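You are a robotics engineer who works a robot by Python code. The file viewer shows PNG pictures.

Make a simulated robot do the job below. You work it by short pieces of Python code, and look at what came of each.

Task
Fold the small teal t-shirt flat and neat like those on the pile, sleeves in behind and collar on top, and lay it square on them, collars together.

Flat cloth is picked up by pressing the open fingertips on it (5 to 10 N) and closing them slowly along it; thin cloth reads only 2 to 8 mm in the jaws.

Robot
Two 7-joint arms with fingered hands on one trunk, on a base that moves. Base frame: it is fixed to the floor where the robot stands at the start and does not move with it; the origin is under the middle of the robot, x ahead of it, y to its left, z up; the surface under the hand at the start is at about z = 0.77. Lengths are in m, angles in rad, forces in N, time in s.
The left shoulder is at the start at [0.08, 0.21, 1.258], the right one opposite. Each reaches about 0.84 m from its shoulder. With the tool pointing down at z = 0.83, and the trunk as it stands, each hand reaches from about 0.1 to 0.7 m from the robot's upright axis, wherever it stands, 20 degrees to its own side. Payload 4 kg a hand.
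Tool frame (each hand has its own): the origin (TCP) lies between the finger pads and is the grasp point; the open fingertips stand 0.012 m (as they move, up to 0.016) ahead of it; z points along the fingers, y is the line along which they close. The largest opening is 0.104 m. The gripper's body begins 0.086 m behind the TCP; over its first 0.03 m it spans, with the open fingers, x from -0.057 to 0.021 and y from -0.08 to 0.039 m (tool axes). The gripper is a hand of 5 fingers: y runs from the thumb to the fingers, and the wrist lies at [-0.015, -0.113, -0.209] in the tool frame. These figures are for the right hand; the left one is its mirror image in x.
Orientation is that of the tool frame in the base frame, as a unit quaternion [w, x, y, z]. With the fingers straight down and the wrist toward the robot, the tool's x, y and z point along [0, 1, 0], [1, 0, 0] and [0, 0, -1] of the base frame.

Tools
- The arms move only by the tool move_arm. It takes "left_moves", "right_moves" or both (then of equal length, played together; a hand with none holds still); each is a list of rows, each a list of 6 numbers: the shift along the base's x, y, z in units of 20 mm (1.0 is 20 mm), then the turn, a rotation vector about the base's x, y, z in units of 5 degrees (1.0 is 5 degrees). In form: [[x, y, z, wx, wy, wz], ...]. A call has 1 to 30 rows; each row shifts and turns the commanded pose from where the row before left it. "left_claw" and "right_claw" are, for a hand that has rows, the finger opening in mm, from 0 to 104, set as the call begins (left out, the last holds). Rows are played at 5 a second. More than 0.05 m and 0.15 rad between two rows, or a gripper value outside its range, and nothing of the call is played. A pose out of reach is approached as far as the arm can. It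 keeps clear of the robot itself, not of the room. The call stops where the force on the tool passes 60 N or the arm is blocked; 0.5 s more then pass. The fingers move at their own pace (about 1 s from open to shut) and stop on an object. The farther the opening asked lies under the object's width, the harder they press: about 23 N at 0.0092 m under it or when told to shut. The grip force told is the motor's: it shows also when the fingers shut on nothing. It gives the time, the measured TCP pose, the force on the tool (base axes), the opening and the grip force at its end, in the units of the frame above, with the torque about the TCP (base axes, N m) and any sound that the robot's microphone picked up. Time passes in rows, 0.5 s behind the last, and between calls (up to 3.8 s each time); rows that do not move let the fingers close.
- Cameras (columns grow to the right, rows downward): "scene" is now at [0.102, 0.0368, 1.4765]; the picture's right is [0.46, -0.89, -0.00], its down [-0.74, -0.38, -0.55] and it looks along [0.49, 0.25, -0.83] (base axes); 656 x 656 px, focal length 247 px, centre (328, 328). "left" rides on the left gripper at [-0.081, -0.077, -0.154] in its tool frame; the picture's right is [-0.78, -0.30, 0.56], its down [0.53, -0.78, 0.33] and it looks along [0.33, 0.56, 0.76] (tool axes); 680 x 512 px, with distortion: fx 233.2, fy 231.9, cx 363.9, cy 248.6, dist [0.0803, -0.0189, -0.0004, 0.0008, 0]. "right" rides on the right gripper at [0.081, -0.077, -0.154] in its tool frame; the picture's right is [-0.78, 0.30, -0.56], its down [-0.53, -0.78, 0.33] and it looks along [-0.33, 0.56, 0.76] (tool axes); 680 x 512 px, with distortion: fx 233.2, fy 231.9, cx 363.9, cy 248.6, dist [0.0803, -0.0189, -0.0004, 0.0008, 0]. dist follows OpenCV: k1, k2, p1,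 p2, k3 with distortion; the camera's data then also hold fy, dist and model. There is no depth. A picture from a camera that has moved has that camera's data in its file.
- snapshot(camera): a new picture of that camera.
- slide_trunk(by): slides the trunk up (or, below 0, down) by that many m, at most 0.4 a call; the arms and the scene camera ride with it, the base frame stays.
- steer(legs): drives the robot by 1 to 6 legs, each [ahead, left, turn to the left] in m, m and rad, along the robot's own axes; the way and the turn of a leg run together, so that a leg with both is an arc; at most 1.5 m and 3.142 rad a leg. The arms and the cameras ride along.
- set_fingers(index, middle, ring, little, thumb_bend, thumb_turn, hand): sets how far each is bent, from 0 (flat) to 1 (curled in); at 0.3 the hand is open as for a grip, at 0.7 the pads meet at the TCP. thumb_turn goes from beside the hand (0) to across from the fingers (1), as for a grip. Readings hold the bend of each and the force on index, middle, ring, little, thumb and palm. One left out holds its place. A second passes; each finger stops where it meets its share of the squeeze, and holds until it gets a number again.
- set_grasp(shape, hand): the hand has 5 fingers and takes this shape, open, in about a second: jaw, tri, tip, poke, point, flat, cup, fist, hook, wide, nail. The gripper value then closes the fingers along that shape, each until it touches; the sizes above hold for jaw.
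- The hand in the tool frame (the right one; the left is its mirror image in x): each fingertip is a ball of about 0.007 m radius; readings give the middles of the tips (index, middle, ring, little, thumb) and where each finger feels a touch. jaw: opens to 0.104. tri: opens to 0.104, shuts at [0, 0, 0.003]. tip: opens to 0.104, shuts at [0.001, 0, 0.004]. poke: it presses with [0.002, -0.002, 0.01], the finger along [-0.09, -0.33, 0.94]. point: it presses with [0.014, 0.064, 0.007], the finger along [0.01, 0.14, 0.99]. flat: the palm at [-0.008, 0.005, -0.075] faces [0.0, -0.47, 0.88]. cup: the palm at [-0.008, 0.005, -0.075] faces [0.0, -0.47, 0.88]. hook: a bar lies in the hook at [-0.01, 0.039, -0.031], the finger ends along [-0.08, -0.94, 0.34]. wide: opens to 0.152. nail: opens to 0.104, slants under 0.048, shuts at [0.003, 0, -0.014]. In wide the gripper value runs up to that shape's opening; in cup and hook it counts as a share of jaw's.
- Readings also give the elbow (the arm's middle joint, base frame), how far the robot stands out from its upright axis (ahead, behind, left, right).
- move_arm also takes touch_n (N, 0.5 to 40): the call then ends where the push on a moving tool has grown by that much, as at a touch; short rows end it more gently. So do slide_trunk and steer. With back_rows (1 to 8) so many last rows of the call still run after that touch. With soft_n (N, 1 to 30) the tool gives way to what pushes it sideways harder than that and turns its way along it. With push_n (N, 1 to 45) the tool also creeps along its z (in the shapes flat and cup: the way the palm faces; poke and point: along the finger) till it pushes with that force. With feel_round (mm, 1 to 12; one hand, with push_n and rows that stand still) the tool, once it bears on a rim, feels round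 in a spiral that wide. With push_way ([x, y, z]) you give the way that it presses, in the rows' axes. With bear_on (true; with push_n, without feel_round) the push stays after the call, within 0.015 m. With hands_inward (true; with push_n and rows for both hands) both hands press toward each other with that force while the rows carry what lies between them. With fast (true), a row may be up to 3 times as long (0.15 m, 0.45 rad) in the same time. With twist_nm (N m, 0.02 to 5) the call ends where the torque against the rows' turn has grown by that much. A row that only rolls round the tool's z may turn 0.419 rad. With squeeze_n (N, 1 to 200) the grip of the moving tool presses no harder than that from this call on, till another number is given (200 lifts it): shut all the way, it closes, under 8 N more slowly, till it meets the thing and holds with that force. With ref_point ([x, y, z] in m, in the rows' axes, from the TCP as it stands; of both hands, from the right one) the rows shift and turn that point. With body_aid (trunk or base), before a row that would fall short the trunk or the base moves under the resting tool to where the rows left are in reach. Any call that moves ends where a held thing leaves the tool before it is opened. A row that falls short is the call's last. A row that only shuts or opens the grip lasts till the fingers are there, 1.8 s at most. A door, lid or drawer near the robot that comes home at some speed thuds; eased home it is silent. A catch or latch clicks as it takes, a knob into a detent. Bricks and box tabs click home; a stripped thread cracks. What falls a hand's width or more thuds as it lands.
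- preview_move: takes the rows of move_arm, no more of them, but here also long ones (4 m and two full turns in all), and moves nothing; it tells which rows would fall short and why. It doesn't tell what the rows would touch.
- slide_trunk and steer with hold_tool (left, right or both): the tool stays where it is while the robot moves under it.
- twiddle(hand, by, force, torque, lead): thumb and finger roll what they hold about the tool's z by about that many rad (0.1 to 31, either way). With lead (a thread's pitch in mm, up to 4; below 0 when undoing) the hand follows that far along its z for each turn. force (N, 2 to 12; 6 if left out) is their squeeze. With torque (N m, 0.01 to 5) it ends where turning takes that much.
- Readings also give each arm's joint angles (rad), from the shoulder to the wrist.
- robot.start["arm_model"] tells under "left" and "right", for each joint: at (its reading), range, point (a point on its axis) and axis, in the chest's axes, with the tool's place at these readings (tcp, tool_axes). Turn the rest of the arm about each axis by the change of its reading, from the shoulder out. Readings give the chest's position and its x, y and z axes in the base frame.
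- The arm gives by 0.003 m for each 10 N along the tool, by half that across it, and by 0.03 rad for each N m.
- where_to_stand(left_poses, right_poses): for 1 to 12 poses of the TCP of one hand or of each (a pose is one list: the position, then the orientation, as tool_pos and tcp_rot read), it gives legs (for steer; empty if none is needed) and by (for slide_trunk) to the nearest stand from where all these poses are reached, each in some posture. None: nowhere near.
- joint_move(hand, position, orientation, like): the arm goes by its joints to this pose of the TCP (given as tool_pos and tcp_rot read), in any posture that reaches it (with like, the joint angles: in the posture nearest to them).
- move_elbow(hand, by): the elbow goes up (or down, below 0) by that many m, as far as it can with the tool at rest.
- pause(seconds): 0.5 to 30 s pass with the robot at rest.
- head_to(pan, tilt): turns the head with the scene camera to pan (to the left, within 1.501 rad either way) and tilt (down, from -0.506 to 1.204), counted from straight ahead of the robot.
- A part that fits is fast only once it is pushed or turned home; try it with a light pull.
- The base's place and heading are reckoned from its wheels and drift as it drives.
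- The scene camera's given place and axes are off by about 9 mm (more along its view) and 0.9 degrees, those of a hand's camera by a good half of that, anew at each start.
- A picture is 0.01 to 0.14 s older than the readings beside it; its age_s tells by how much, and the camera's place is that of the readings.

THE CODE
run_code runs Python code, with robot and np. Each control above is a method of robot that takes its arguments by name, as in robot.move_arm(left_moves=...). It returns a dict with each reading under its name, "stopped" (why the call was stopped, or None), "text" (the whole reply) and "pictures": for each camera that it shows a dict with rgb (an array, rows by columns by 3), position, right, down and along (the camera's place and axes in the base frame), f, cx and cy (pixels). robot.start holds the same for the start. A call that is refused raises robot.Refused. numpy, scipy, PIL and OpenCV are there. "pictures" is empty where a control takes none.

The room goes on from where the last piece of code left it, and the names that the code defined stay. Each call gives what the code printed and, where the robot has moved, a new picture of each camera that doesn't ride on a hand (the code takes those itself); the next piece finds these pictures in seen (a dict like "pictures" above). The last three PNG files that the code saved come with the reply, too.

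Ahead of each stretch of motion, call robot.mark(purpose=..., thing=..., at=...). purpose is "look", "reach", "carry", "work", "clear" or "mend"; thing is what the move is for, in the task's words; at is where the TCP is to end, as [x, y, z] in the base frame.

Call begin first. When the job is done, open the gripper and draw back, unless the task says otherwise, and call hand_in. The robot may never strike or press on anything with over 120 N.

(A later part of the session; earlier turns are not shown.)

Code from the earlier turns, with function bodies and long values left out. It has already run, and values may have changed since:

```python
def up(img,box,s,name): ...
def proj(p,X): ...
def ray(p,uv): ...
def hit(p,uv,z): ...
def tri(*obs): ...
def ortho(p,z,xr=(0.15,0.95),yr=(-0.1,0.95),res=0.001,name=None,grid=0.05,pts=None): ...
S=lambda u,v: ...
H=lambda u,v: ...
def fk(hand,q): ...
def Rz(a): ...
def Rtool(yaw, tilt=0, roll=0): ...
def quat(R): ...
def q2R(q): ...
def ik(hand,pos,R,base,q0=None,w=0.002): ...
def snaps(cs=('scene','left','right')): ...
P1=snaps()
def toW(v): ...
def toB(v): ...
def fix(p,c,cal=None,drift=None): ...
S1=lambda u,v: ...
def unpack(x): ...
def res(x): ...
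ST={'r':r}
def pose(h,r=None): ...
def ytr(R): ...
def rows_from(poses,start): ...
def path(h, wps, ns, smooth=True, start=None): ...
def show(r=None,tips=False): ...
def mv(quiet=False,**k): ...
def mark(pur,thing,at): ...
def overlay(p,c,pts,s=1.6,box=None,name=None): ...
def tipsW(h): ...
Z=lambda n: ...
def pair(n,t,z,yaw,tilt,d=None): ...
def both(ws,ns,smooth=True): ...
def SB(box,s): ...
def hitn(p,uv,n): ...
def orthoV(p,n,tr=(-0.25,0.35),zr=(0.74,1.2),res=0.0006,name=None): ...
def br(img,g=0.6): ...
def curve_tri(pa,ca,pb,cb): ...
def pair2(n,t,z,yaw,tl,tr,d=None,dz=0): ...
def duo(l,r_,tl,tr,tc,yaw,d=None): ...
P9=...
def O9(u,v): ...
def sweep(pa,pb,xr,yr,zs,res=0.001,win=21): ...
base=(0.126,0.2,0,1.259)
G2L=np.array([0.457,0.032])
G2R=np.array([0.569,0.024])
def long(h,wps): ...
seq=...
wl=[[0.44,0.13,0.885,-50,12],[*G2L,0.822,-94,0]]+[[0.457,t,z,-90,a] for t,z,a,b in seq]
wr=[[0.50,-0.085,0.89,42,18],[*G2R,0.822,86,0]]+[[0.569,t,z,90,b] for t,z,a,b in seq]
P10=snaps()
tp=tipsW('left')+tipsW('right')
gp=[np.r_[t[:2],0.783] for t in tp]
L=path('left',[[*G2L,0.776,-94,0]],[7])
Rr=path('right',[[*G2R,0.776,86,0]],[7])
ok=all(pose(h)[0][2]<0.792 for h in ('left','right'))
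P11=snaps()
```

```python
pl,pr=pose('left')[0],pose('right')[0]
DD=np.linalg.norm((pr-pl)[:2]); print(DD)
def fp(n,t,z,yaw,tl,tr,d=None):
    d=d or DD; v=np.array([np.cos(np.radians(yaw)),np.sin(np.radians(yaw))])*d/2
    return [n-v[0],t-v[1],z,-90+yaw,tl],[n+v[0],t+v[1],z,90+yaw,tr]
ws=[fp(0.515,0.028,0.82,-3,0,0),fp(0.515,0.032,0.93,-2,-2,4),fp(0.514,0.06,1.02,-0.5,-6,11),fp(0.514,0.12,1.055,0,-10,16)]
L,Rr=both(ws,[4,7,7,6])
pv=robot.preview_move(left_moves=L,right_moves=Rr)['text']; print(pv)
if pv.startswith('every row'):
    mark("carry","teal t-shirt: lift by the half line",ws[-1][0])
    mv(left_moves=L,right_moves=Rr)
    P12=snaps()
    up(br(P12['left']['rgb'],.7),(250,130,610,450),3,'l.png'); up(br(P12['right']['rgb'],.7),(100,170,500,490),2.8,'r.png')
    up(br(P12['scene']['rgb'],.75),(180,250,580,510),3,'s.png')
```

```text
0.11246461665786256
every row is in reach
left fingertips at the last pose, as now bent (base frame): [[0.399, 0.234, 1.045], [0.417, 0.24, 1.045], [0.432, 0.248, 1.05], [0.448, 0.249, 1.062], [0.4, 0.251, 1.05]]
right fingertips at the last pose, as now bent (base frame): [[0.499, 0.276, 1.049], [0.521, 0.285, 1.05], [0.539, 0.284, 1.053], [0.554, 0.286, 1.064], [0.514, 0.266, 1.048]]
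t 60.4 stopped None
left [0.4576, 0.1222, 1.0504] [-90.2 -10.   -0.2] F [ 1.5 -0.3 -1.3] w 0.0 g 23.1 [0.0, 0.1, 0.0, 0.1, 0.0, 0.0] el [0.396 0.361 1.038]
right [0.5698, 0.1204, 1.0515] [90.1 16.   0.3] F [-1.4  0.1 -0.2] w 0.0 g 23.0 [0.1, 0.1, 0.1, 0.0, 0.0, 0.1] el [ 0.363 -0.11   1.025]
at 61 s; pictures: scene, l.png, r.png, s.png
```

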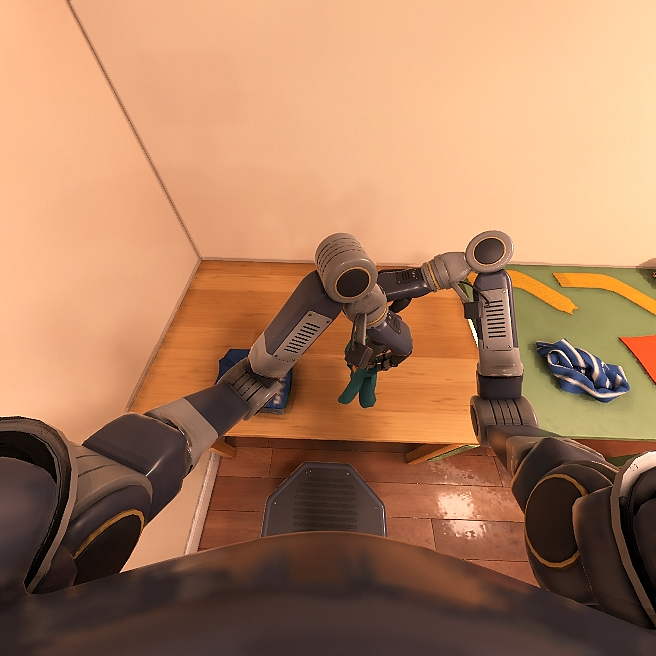

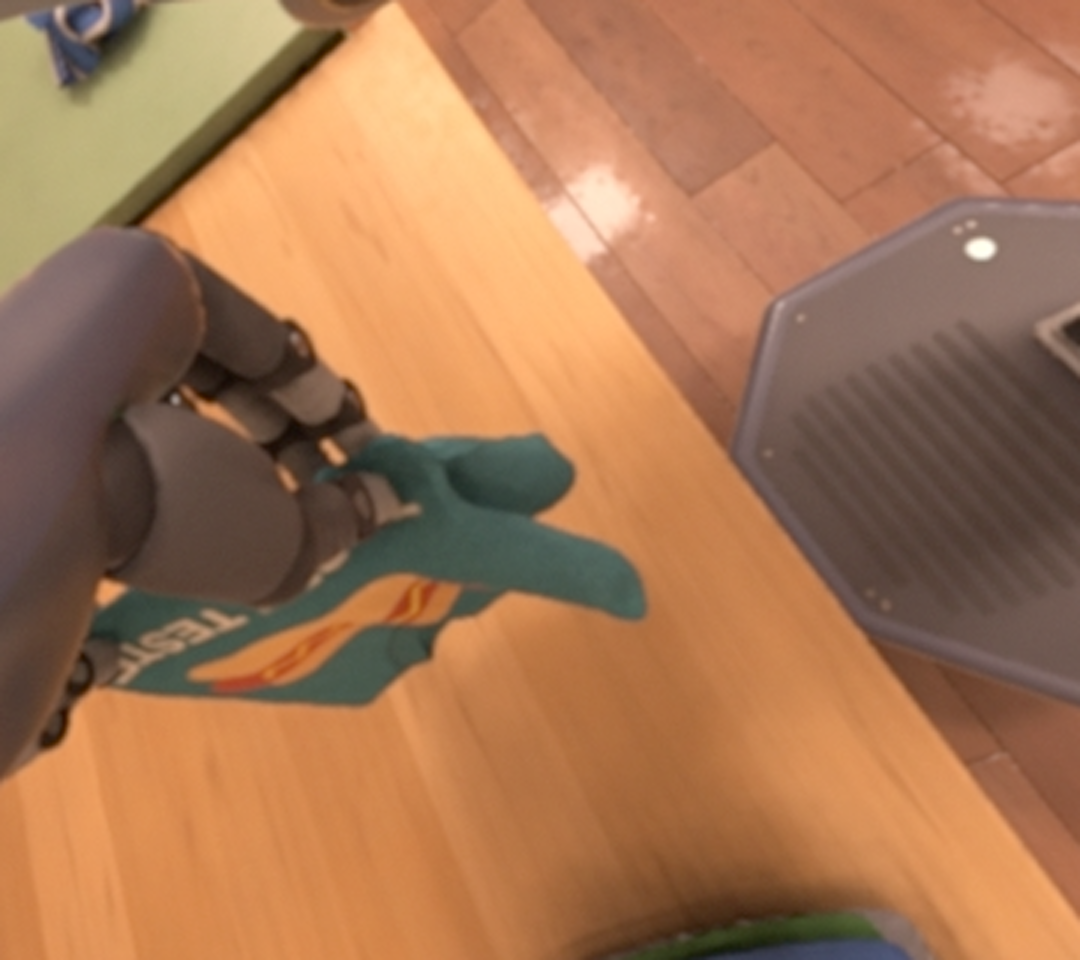

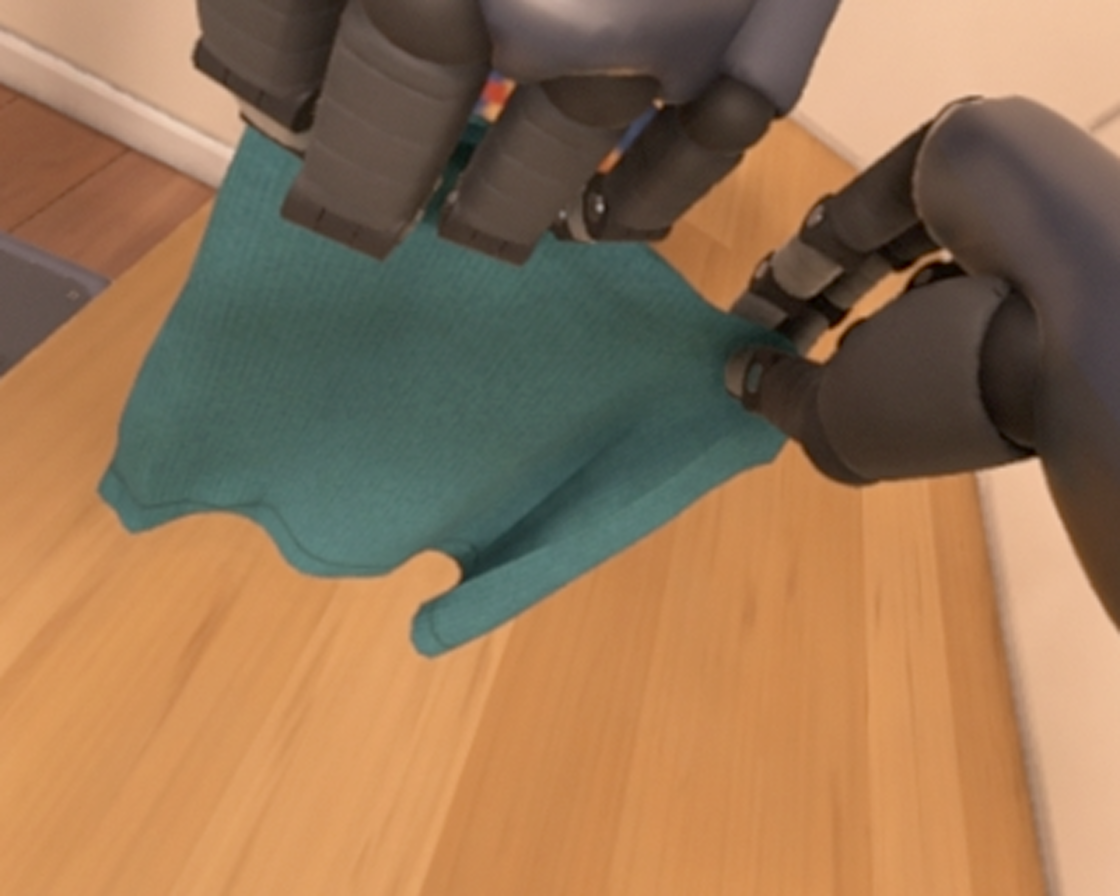

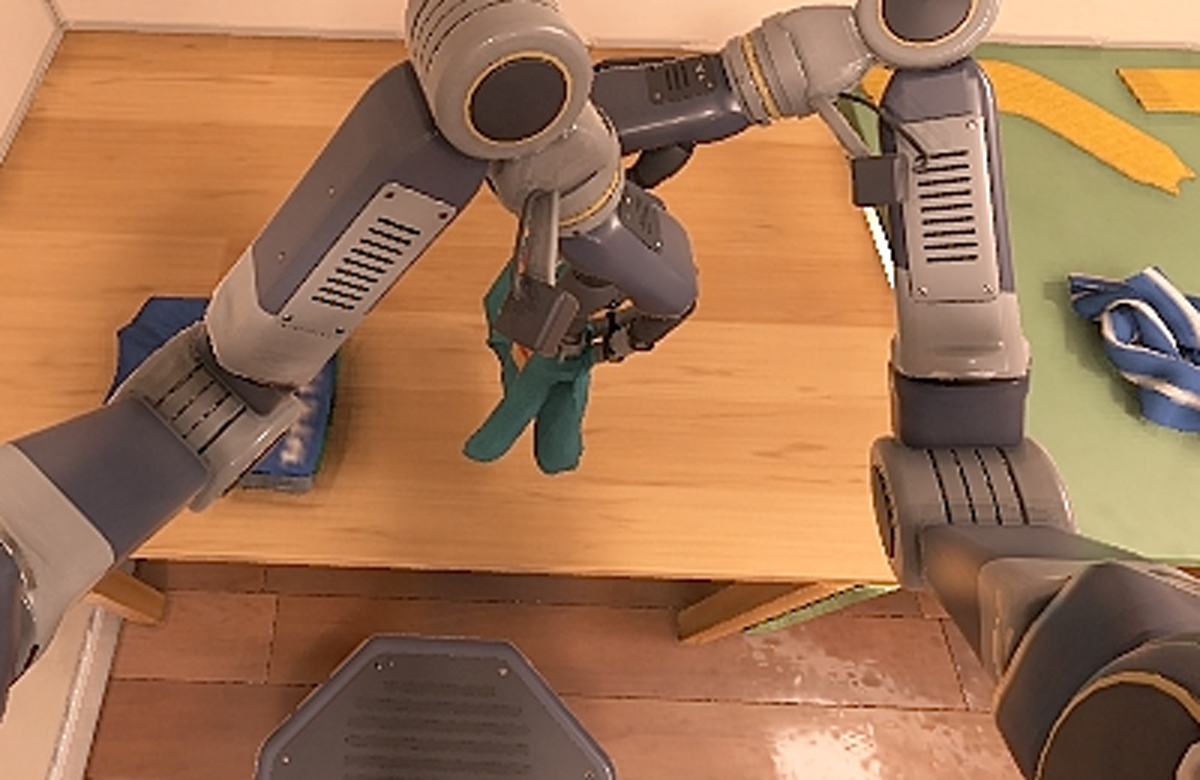

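```python
F={c:fix(P12[c],c) for c in P12}
a_=SB((250,130),3); b_=SB((100,170),2.8); c_=SB((180,250),3)
print('hemN1',tri((F['left'],a_(540,436)),(F['right'],b_(133,532)),(F['scene'],c_(580,462))))
print('hemN2',tri((F['left'],a_(574,470)),(F['right'],b_(98,490)),(F['scene'],c_(548,472))))
print('shN',tri((F['left'],a_(640,618)),(F['scene'],c_(465,452))))
print('shF',tri((F['left'],a_(365,705)),(F['scene'],c_(485,300))))
print('neckF',tri((F['left'],a_(432,660)),(F['scene'],c_(487,343))))
for nm_,uv in [('hemF',(432,657)),('flute',(445,555)),('mid',(320,577)),('in',(225,513))]:
    print(nm_,[hit(F['right'],b_(*uv),z) for z in (0.85,0.865)])
# pile surface from the earlier pictures
zs=np.arange(0.79,0.85,0.001)
zz,sc=sweep(fix(P1['scene'],'scene'),fix(P1['left'],'left'),(0.42,0.61),(0.32,0.55),zs)
print(np.where(sc>0.8,zz*1000-800,-1)[5::15,5::15].round().astype(int))
ortho(fix(P9['scene'],'scene'),0.82,xr=(0.38,0.66),yr=(0.27,0.6),res=0.0004,grid=0.02,name='o1.png')
ortho(fix(P1['left'],'left'),0.82,xr=(0.38,0.66),yr=(0.27,0.6),res=0.0004,grid=0.02,name='o2.png');
```

```text
hemN1 (array([0.449, 0.087, 0.817]), [0.0076101505955121045, 0.006502698736282666, 0.002629779203308069])
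hemN2 (array([0.439, 0.108, 0.803]), [0.0018082349558320961, 0.007023234400237864, 0.0074011725328106326])
shN (array([0.437, 0.189, 0.871]), [0.0019625005685182544, 0.001962500568518259])
shF (array([0.642, 0.172, 0.77 ]), [0.001161232580757964, 0.0011612325807580446])
neckF (array([0.557, 0.169, 0.831]), [0.0035208050509982435, 0.0035208050509980427])
hemF [array([0.571, 0.073, 0.85 ]), array([0.567, 0.07 , 0.865])]
flute [array([0.558, 0.107, 0.85 ]), array([0.555, 0.102, 0.865])]
mid [array([0.518, 0.086, 0.85 ]), array([0.517, 0.082, 0.865])]
in [array([0.478, 0.096, 0.85 ]), array([0.478, 0.091, 0.865])]
[[ -1  14  21  25  24  24  23  26  28  28  28  28  27  27  23  21]
 [  1  19  23  28  27  27  27  29  30  30  29  30  29  31  26  -1]
 [ 11  21  27  -1  -1  -1  -1  12  18  25  27  26  26  27  24  -1]
 [ 17  23  34  -1  -1  -1  -1  21  24  26  27  26  24  25  22  18]
 [ 18  20  -1  -1  -1  -1  -1  22  23  -1  23  22  22  23  22  19]
 [  6  14  -1  -1  -1  -1  -1  22  23  -1  21  21  21  22  21  19]
 [  6  16  -1  -1  -1  -1  -1  22  22  -1  22  20  21  21  21  -1]
 [  9  18  -1  -1  -1  -1  -1  22  23  -1  22  21  21  22  21  -1]
 [ 12  19  -1  -1  -1  -1  -1  23  23  -1  23  22  22  23  21  -1]
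 [ 17  21  -1  -1  -1  -1  -1  24  24  23  23  24  24  25  -1  -1]
 [ 22   8  -1  -1  -1  -1  -1  27  28  29  27  26  26  27  -1  -1]
 [ -2   7  -1  -1  -1  -1  -1  -1  37  33  31  35  28  27  -1  11]
 [-10 -10 -10  -1  -1  -1  -1  -1  -1  -1  -1  -1  -1  -1  -2   9]]
at 61 s; pictures: o1.png, o2.png
```

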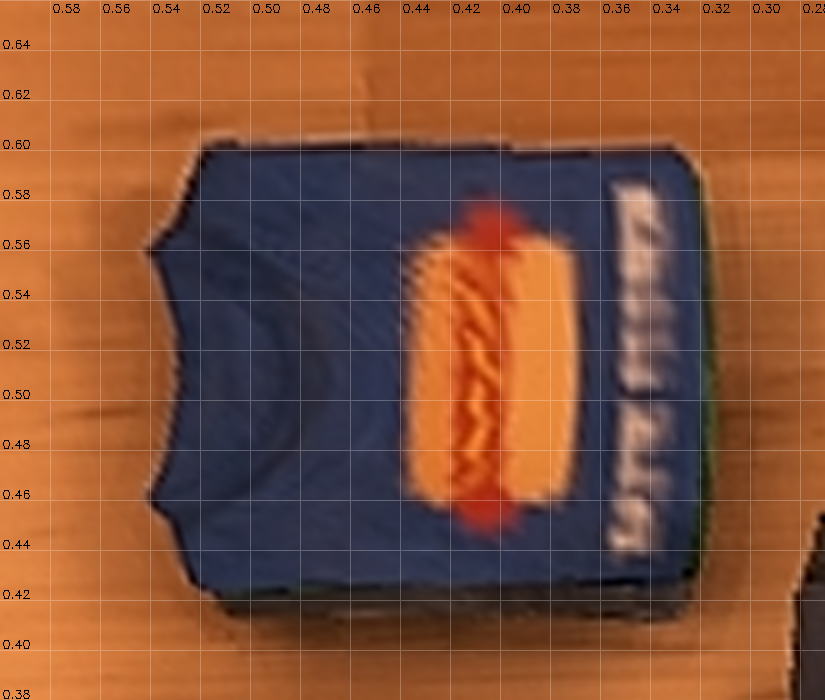

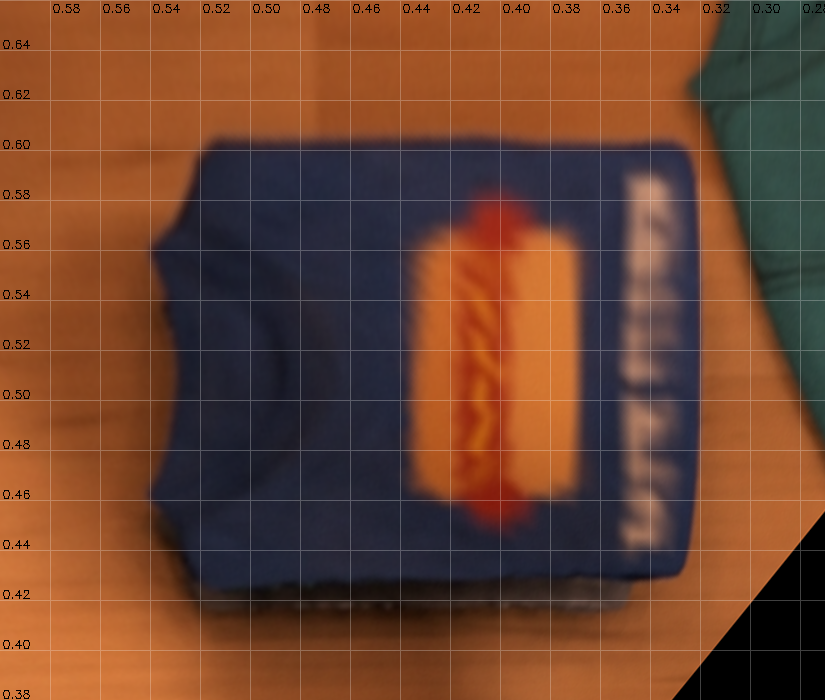

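```python
Fs=fix(P1['scene'],'scene'); Fl=fix(P1['left'],'left')
print('table left edge',hit(Fs,S1(222,240),.768),hit(Fs,S1(105,480),.768),hit(Fl,H(556,650),.768))
print('wall corner',tri((Fs,(69,0)),(Fl,H(250,120))), 'skirting foot',hit(Fl,H(850,815),0),hit(Fl,H(745,600),0),hit(F['scene'],c_(85,770),0))
ws=[fp(0.514,0.20,1.072,0,-14,20),fp(0.514,0.42,1.072,0,-24,30),fp(0.514,0.565,1.06,0,-30,35),fp(0.514,0.595,1.03,0,-32,36),fp(0.514,0.593,1.005,0,-33,37)]
ws2=[fp(0.514,0.535,0.995,0,-35,39),fp(0.514,0.48,0.975,0,-38,42),fp(0.514,0.43,0.942,0,-41,46),fp(0.514,0.385,0.903,0,-44,50),fp(0.514,0.35,0.87,0,-46,53)]
for k,hand in enumerate(('left','right')):
    q=np.array(ST['r'][hand+'_joint angles'])
    for w in ws+ws2:
        q,e,pts=ik(hand,w[k][:3],Rtool(*w[k][3:]),base,q)
        print(hand,np.round(w[k],3),'%.4f'%e,q,'el',pts[3],'wr',pts[5])
print(robot.preview_move(left_moves=long('left',[w[0] for w in ws+ws2]),right_moves=long('right',[w[1] for w in ws+ws2]))['text'])
```

```text
table left edge [1.064 0.776 0.768] [0.653 0.774 0.768] [0.363 0.768 0.768]
wall corner (array([1.137, 0.837, 1.277]), [0.1680707654323451, 0.1680707654323457]) skirting foot [-0.01   0.762  0.   ] [0.36  0.755 0.   ] [0.179 0.773 0.   ]
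left [  0.458   0.2     1.072 -90.    -14.   ] 0.0000 [ 0.151  0.977 -0.831  1.922  1.18  -1.977 -0.188] el [0.44  0.46  1.081] wr [0.473 0.26  1.303]
left [  0.458   0.42    1.072 -90.    -24.   ] 0.0000 [ 0.987  1.188 -1.083  2.057  1.567 -1.977 -0.572] el [0.34  0.648 1.139] wr [0.473 0.439 1.309]
left [  0.458   0.565   1.06  -90.    -30.   ] 0.0000 [ 1.378  1.262 -1.182  1.924  1.512 -1.977 -1.077] el [0.24  0.691 1.161] wr [0.473 0.559 1.298]
left [  0.458   0.595   1.03  -90.    -32.   ] 0.0000 [ 1.453  1.22  -1.271  1.889  1.4   -1.923 -1.206] el [0.218 0.689 1.151] wr [0.473 0.58  1.268]
left [  0.458   0.593   1.005 -90.    -33.   ] 0.0000 [ 1.468  1.175 -1.344  1.901  1.321 -1.875 -1.215] el [0.213 0.685 1.14 ] wr [0.473 0.574 1.242]
left [  0.458   0.535   0.995 -90.    -35.   ] 0.0000 [ 1.342  1.132 -1.401  2.009  1.259 -1.877 -0.988] el [0.246 0.677 1.129] wr [0.473 0.508 1.232]
left [  0.458   0.48    0.975 -90.    -38.   ] 0.0000 [ 1.168  1.077 -1.487  2.057  1.147 -1.874 -0.768] el [0.289 0.659 1.116] wr [0.473 0.441 1.21 ]
left [  0.458   0.43    0.942 -90.    -41.   ] 0.0000 [ 0.982  1.001 -1.592  2.025  1.004 -1.851 -0.591] el [0.328 0.631 1.098] wr [0.473 0.378 1.174]
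left [  0.458   0.385   0.903 -90.    -44.   ] 0.0000 [ 0.793  0.923 -1.671  1.924  0.876 -1.815 -0.461] el [0.358 0.595 1.08 ] wr [0.473 0.321 1.132]
left [  0.458   0.35    0.87  -90.    -46.   ] 0.0000 [ 0.636  0.864 -1.698  1.805  0.8   -1.773 -0.384] el [0.377 0.562 1.067] wr [0.473 0.278 1.097]
right [ 0.57   0.2    1.072 90.    20.   ] 0.0000 [ 0.324  0.763 -0.579  1.622  1.362 -1.624 -0.793] el [ 0.386 -0.083  1.031] wr [0.585 0.022 1.23 ]
right [ 0.57   0.42   1.072 90.    30.   ] 0.0000 [-0.171  0.854 -0.619  1.322  1.261 -1.104 -0.733] el [0.418 0.014 1.05 ] wr [0.585 0.217 1.196]
right [ 0.57   0.565  1.06  90.    35.   ] 0.0000 [-0.548  1.037 -0.55   0.816  1.368 -0.796 -0.933] el [0.422 0.11  1.092] wr [0.585 0.352 1.166]
right [ 0.57   0.595  1.03  90.    36.   ] 0.0000 [-0.657  1.07  -0.479  0.603  1.471 -0.727 -1.139] el [0.411 0.137 1.1  ] wr [0.585 0.38  1.133]
right [ 0.57   0.593  1.005 90.    37.   ] 0.0000 [-0.672  1.034 -0.435  0.559  1.53  -0.713 -1.263] el [0.404 0.137 1.091] wr [0.585 0.376 1.104]
right [ 0.57   0.535  0.995 90.    39.   ] 0.0000 [-0.516  0.848 -0.453  0.843  1.483 -0.779 -1.214] el [0.394 0.087 1.048] wr [0.585 0.315 1.086]
right [ 0.57   0.48   0.975 90.    42.   ] 0.0000 [-0.395  0.688 -0.422  0.992  1.522 -0.86  -1.314] el [0.37  0.05  1.016] wr [0.585 0.256 1.054]
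right [ 0.57   0.43   0.942 90.    46.   ] 0.0000 [-0.308  0.553 -0.358  1.016  1.626 -0.962 -1.519] el [0.341 0.026 0.994] wr [0.585 0.201 1.006]
right [ 0.57   0.385  0.903 90.    50.   ] 0.0000 [-0.24   0.471 -0.291  0.938  1.736 -1.091 -1.741] el [0.321 0.012 0.983] wr [0.585 0.152 0.95 ]
right [ 0.57  0.35  0.87 90.   53.  ] 0.0000 [-0.189  0.448 -0.245  0.812  1.805 -1.214 -1.912] el [0.315 0.006 0.98 ] wr [0.585 0.115 0.905]
every row is in reach
left fingertips at the last pose, as now bent (base frame): [[0.335, 0.459, 0.861], [0.352, 0.464, 0.862], [0.368, 0.47, 0.868], [0.385, 0.465, 0.878], [0.338, 0.469, 0.874]]
right fingertips at the last pose, as now bent (base frame): [[0.444, 0.502, 0.874], [0.458, 0.505, 0.874], [0.476, 0.502, 0.87], [0.493, 0.498, 0.879], [0.452, 0.492, 0.863]]
at 62 s; pictures: scene
```

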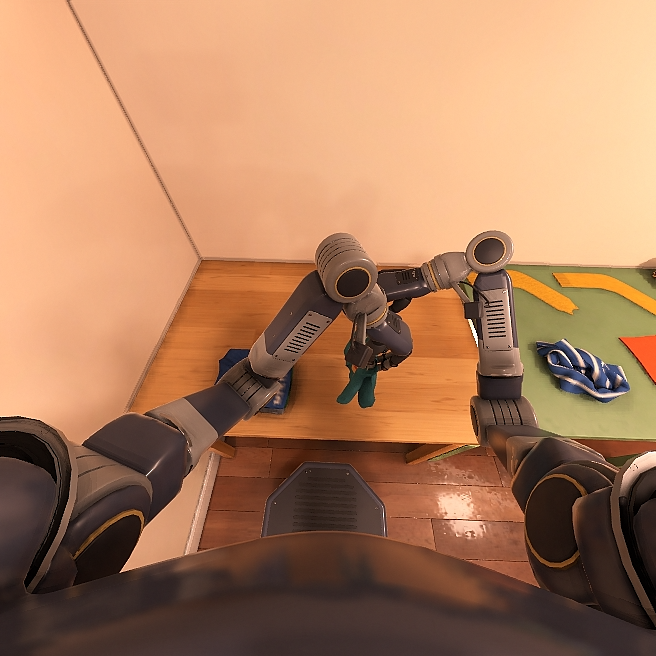

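```python
ws=[fp(0.514,0.19,1.068,0,-12,19),fp(0.514,0.40,1.07,0,-17,26),fp(0.514,0.47,1.068,0,-18,28)]
L,Rr=both(ws,[5,9,5])
pv=robot.preview_move(left_moves=L,right_moves=Rr)['text']; print(pv)
if pv.startswith('every row'):
    mark("carry","teal t-shirt to the pile",ws[-1][0])
    r=mv(left_moves=L,right_moves=Rr); print(r['stands out'],r['left_joint angles'],r['right_joint angles'],r['chest position'])
    P13=snaps()
    up(br(P13['left']['rgb'],.7),(250,130,610,450),3,'l.png'); up(br(P13['right']['rgb'],.7),(100,170,500,490),2.8,'r.png')
    up(br(P13['scene']['rgb'],.75),(60,220,400,480),3.5,'s.png')
```

```text
every row is in reach
left fingertips at the last pose, as now bent (base frame): [[0.302, 0.57, 1.061], [0.319, 0.576, 1.063], [0.334, 0.584, 1.067], [0.35, 0.584, 1.08], [0.304, 0.584, 1.069]]
right fingertips at the last pose, as now bent (base frame): [[0.41, 0.618, 1.068], [0.424, 0.621, 1.069], [0.442, 0.617, 1.068], [0.458, 0.618, 1.08], [0.419, 0.605, 1.063]]
t 67.1 stopped None
left [0.4561, 0.4694, 1.0697] [-89.7 -18.1   0.1] F [ 0.7 -0.5 -1. ] w 0.0 g 22.8 [0.1, 0.0, 0.0, 0.0, 0.1, 0.0] el [0.261 0.697 1.197]
right [0.5702, 0.4683, 1.0674] [89.6 28.1 -0.1] F [-0.3 -0.  -0.6] w 0.0 g 22.8 [0.1, 0.0, 0.0, 0.1, 0.0, 0.0] el [0.427 0.046 1.069]
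[0.513, 0.27, 0.572, 0.288] [1.299, 1.382, -1.251, 2.004, 1.785, -1.723, -0.84] [-0.284, 0.937, -0.641, 1.197, 1.22, -1.026, -0.688] [0.0625, 0.2285, 1.2599]
at 67 s; pictures: scene, l.png, r.png, s.png
```

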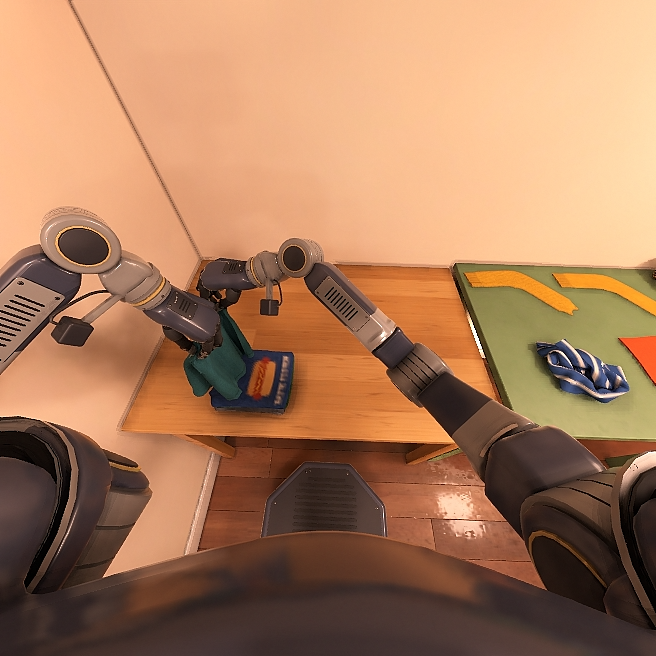

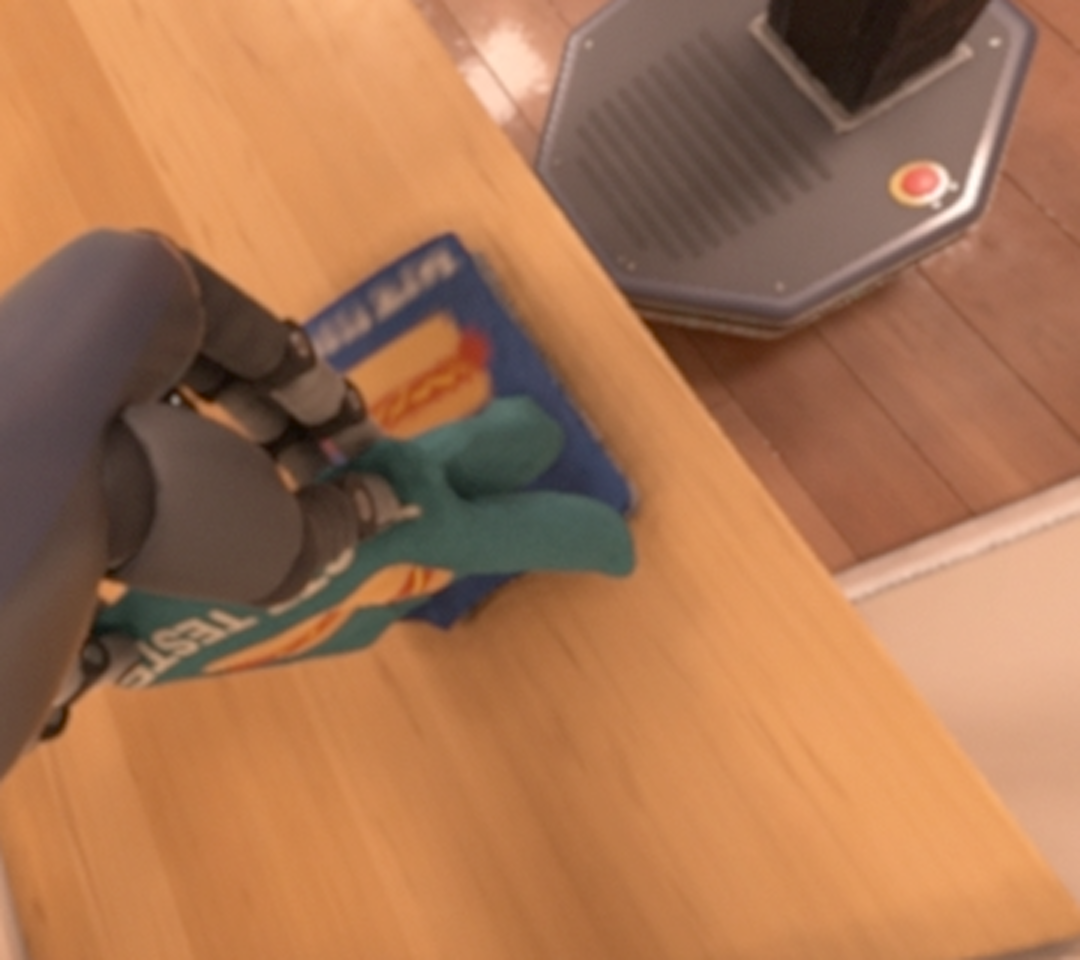

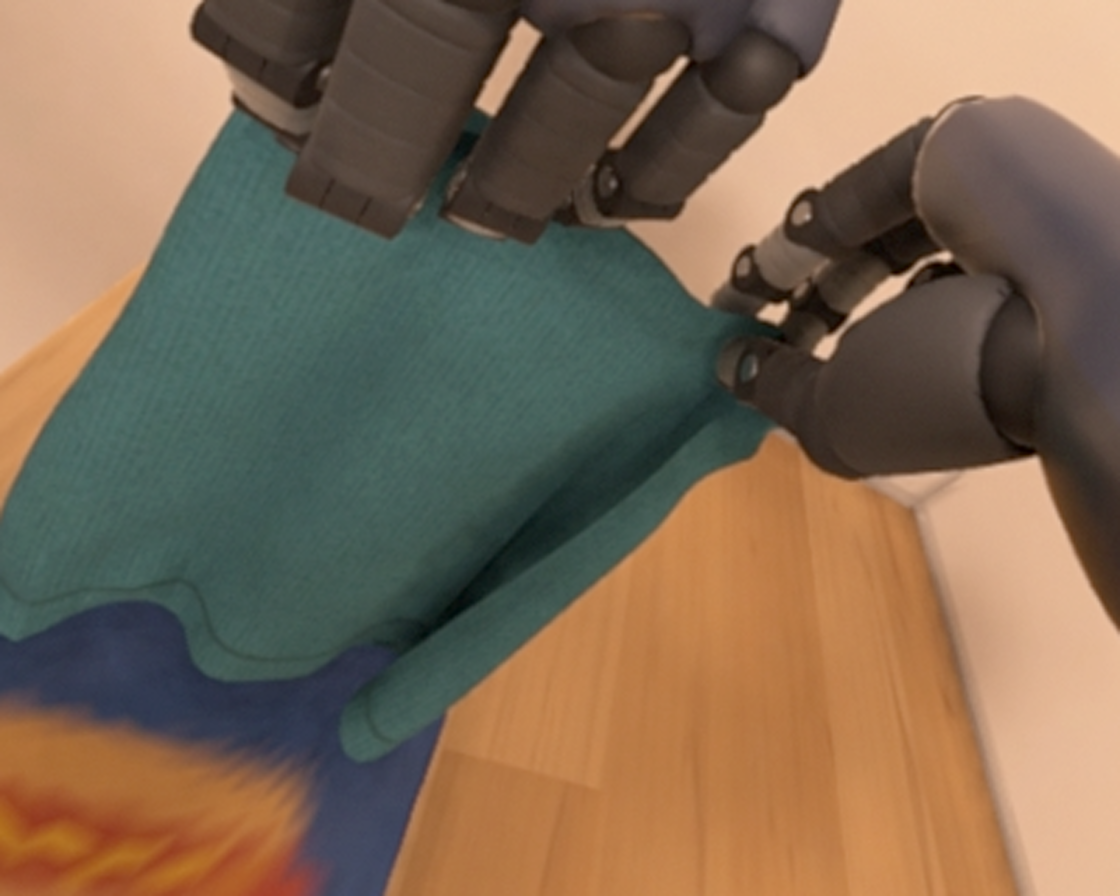

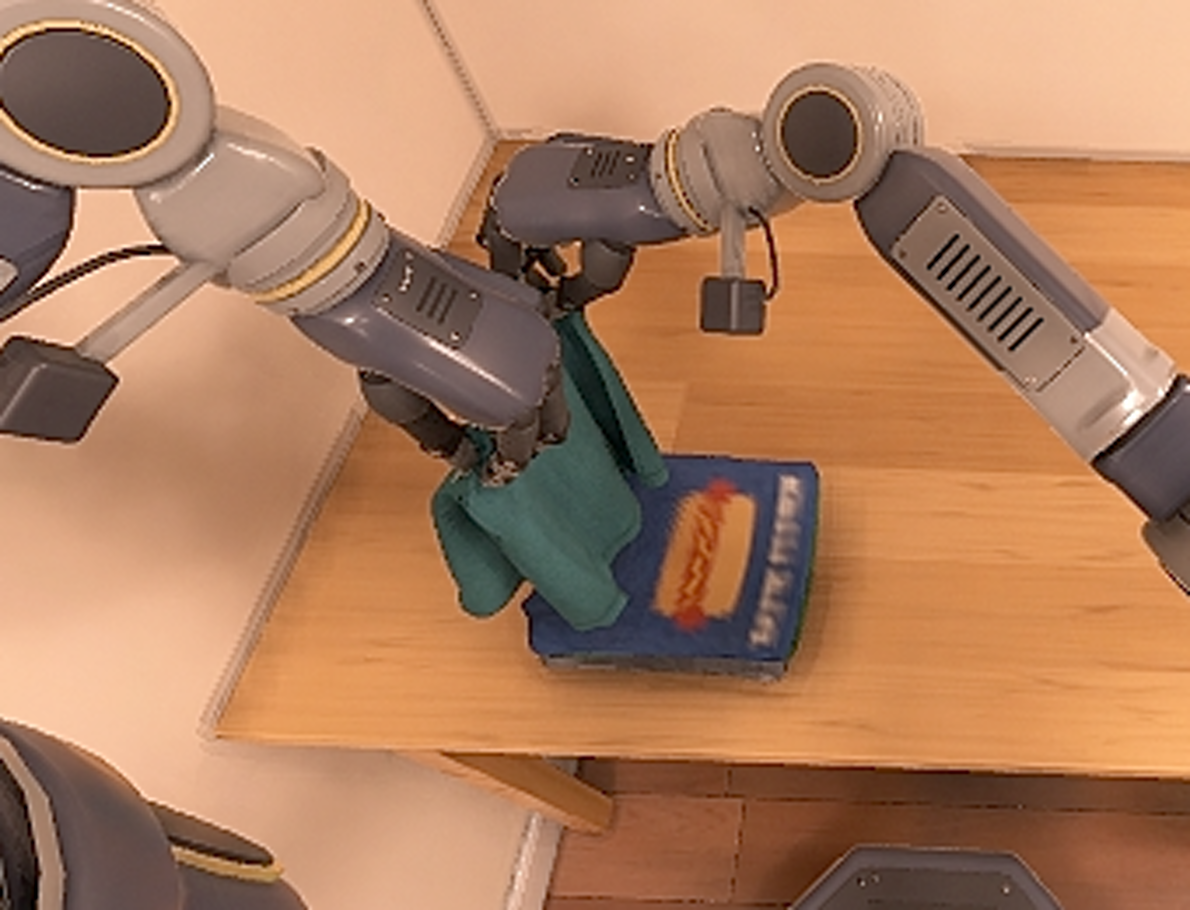

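```python
F={c:fix(P13[c],c) for c in P13}
c2=SB((60,220),3.5)
print('hemF tip',tri((F['right'],b_(360,762)),(F['scene'],c2(655,488))))
print('mid',tri((F['right'],b_(225,681)),(F['scene'],c2(640,528))))
print('in',tri((F['right'],b_(165,603)),(F['scene'],c2(611,565))))
print('hemN1',tri((F['right'],b_(17,640)),(F['scene'],c2(627,598)),(F['left'],a_(525,397))))
print('hemN2',tri((F['scene'],c2(590,630)),(F['left'],a_(563,440))))
print('shN',tri((F['scene'],c2(480,615)),(F['left'],a_(628,575))))
for nm_,uv in [('flute',(365,645)),('flute2',(395,650)),('m2',(310,675)),('tipL',(342,720)),('tipR',(395,745))]:
    print(nm_,[hit(F['right'],b_(*uv),z) for z in (0.86,0.87)])
up(br(P13['scene']['rgb'],.6),(170,290,290,420),8,'s.png')
up(br(P13['right']['rgb'],.55),(60,260,400,470),3.4,'r.png')
```

```text
hemF tip (array([0.578, 0.46 , 0.801]), [0.0060102009263136, 0.006010200926313652])
mid (array([0.511, 0.445, 0.863]), [0.0011131362975543746, 0.001113136297554354])
in (array([0.482, 0.463, 0.857]), [0.0005523534907008008, 0.0005523534907008232])
hemN1 (array([0.449, 0.445, 0.853]), [0.005382366531002114, 0.00831427573582132, 0.013372890488584775])
hemN2 (array([0.435, 0.474, 0.838]), [0.002249501871645706, 0.0022495018716456464])
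shN (array([0.437, 0.547, 0.862]), [0.0004755626825987083, 0.0004755626825988702])
flute [array([0.548, 0.466, 0.86 ]), array([0.546, 0.461, 0.87 ])]
flute2 [array([0.559, 0.467, 0.86 ]), array([0.557, 0.462, 0.87 ])]
m2 [array([0.535, 0.453, 0.86 ]), array([0.533, 0.449, 0.87 ])]
tipL [array([0.551, 0.443, 0.86 ]), array([0.549, 0.439, 0.87 ])]
tipR [array([0.572, 0.44 , 0.86 ]), array([0.569, 0.437, 0.87 ])]
at 67 s; pictures: s.png, r.png
```

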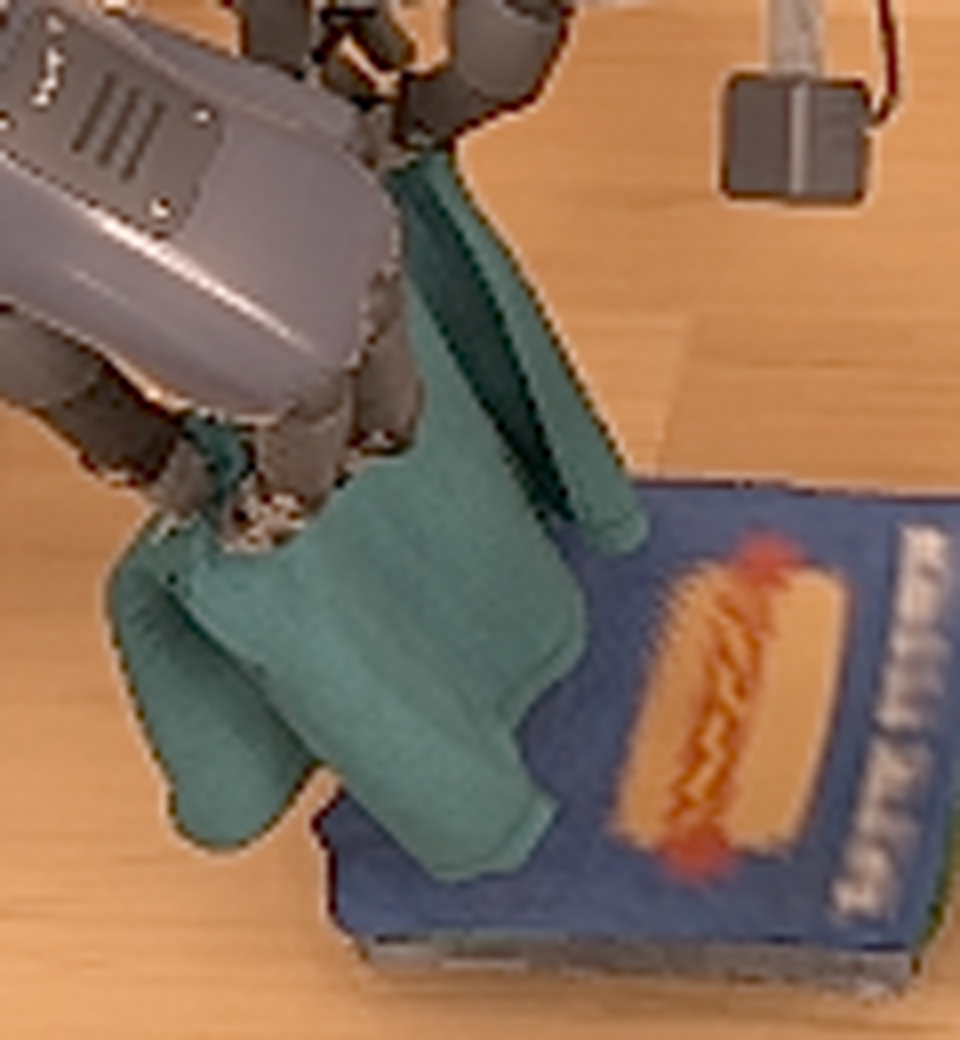

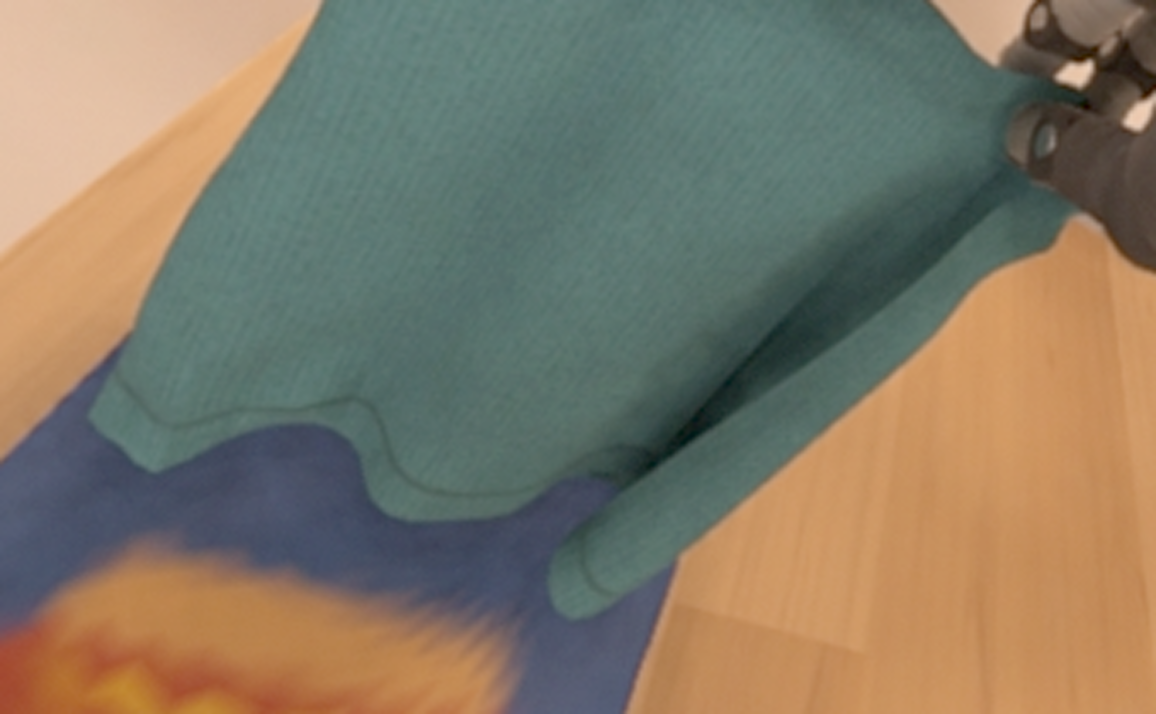

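```python
mark("carry","teal t-shirt to the pile",[0.458,0.47,1.068])
r=robot.steer(legs=[[0.013,-0.057,0.25]],hold_tool='both'); ST['r']=r; show(); print(r['stands out'],r['robot x, y, heading'],toW(r['chest position']))
P14=snaps(); F={c:fix(P14[c],c) for c in P14}
ortho(F['scene'],0.82,xr=(0.38,0.66),yr=(0.27,0.6),res=0.0004,grid=0.02,name='o1.png')
up(br(P14['right']['rgb'],.55),(60,260,400,470),3.4,'r.png')
```

```text
t 70.1 stopped None
left [0.4529, 0.4717, 1.0698] [-89.5 -17.7  -0.3] F [ 1.6 -0.3 -0.2] w 0.0 g 22.9 [0.1, 0.0, 0.0, 0.1, 0.0, 0.1] el [0.224 0.661 1.204]
right [0.5672, 0.4707, 1.0685] [89.9 28.  -0.5] F [0.1 0.1 0.4] w 0.0 g 22.7 [0.0, 0.1, 0.1, 0.0, 0.0, 0.1] el [0.474 0.034 1.048]
[0.553, 0.27, 0.55, 0.281] [0.093, 0.1795, 0.537] [0.143 0.148 1.258]
at 70 s; pictures: scene, o1.png, r.png
```

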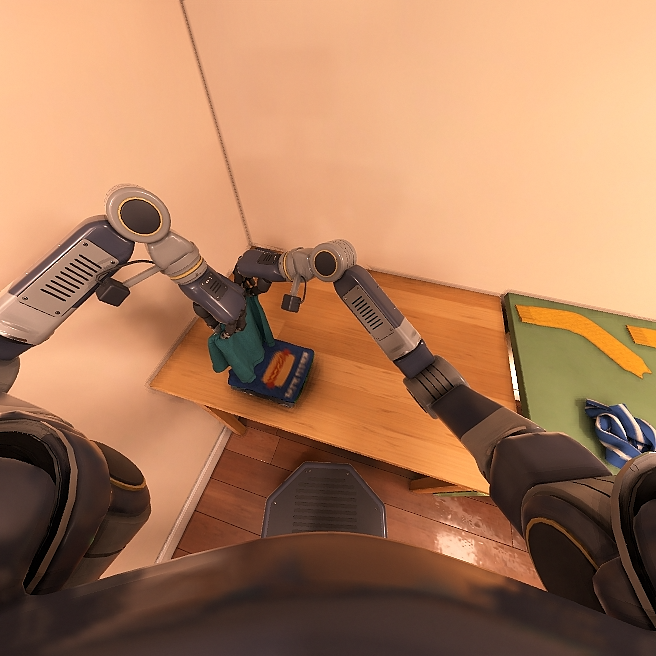

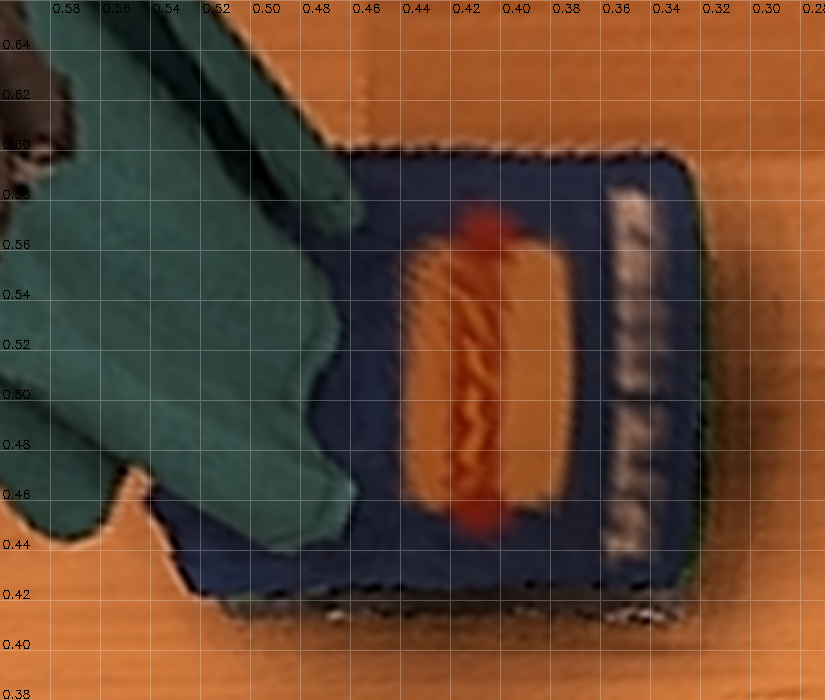

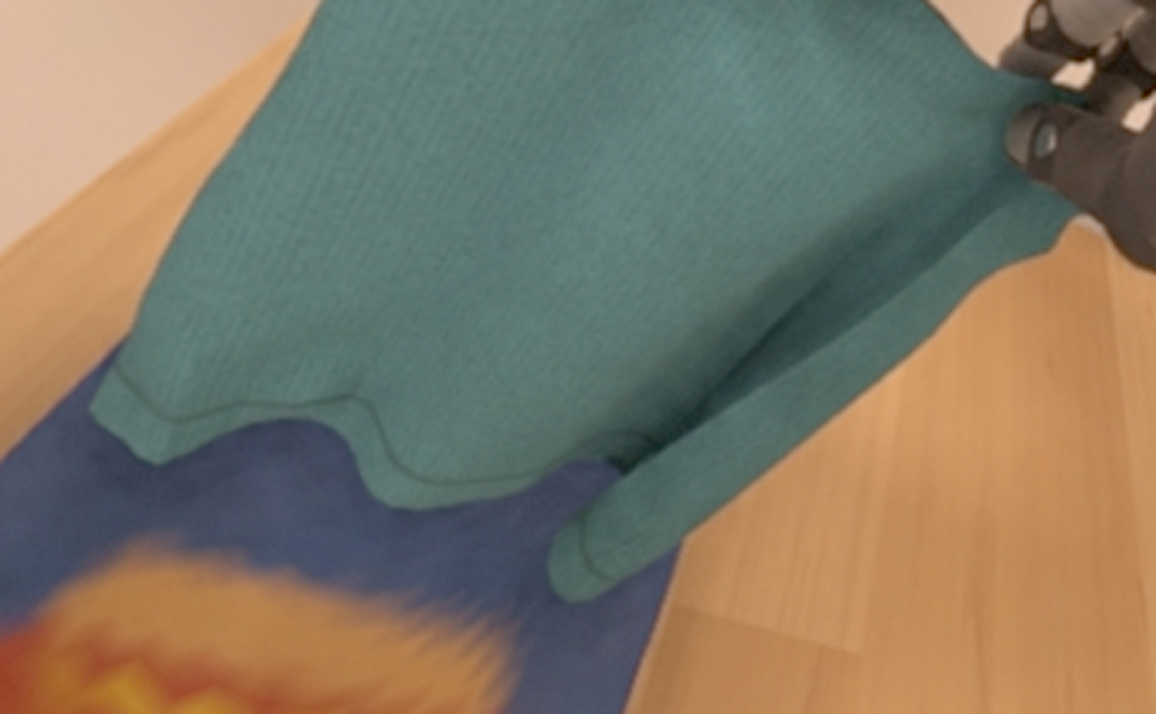

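```python
def fq(n,t,z,yaw,tl,tr,rr=0,d=None):
    a,b=fp(n,t,z,yaw,tl,tr,d); return a,b+[rr]
ws=[fq(0.522,0.565,1.064,0,-20,26,-6),fq(0.528,0.603,1.04,0,-21,25,-10),fq(0.53,0.603,1.003,0,-22,25,-10)]
L,Rr=both(ws,[6,4,4])
pv=robot.preview_move(left_moves=L,right_moves=Rr)['text']; print(pv)
if pv.startswith('every row'):
    mark("carry","teal t-shirt to the pile's collar end",ws[-1][0])
    r=mv(left_moves=L,right_moves=Rr); print(r['stands out'],r['left_joint angles'],r['right_joint angles'])
    P15=snaps(); F={c:fix(P15[c],c) for c in P15}
    up(br(P15['left']['rgb'],.7),(250,130,610,450),3,'l.png'); up(br(P15['right']['rgb'],.55),(60,220,400,490),3.4,'r.png')
    up(br(P15['scene']['rgb'],.65),(150,260,330,420),6,'s.png')
```

```text
every row is in reach
left fingertips at the last pose, as now bent (base frame): [[0.283, 0.703, 0.995], [0.3, 0.708, 0.996], [0.314, 0.716, 1.001], [0.331, 0.715, 1.014], [0.285, 0.717, 1.003]]
right fingertips at the last pose, as now bent (base frame): [[0.383, 0.751, 1.0], [0.404, 0.753, 1.004], [0.421, 0.752, 1.008], [0.434, 0.751, 1.021], [0.395, 0.74, 0.998]]
t 75.1 stopped None
left [0.475, 0.6013, 1.0012] [-89.9 -22.1   0.3] F [0.9 0.1 0.5] w 0.0 g 23.5 [0.1, 0.0, 0.0, 0.0, 0.0, 0.0] el [0.191 0.66  1.195]
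right [0.5871, 0.6051, 1.0032] [90.  25.1 -9.9] F [-1.4 -1.1  0.5] w 0.0 g 23.6 [0.0, 0.0, 0.0, 0.0, 0.1, 0.0] el [0.465 0.135 1.104]
[0.599, 0.27, 0.555, 0.296] [1.157, 1.375, -1.424, 1.501, 1.625, -1.674, -1.482] [-0.517, 1.086, -0.625, 0.679, 1.044, -0.649, -0.761]
at 75 s; pictures: scene, l.png, r.png, s.png
```

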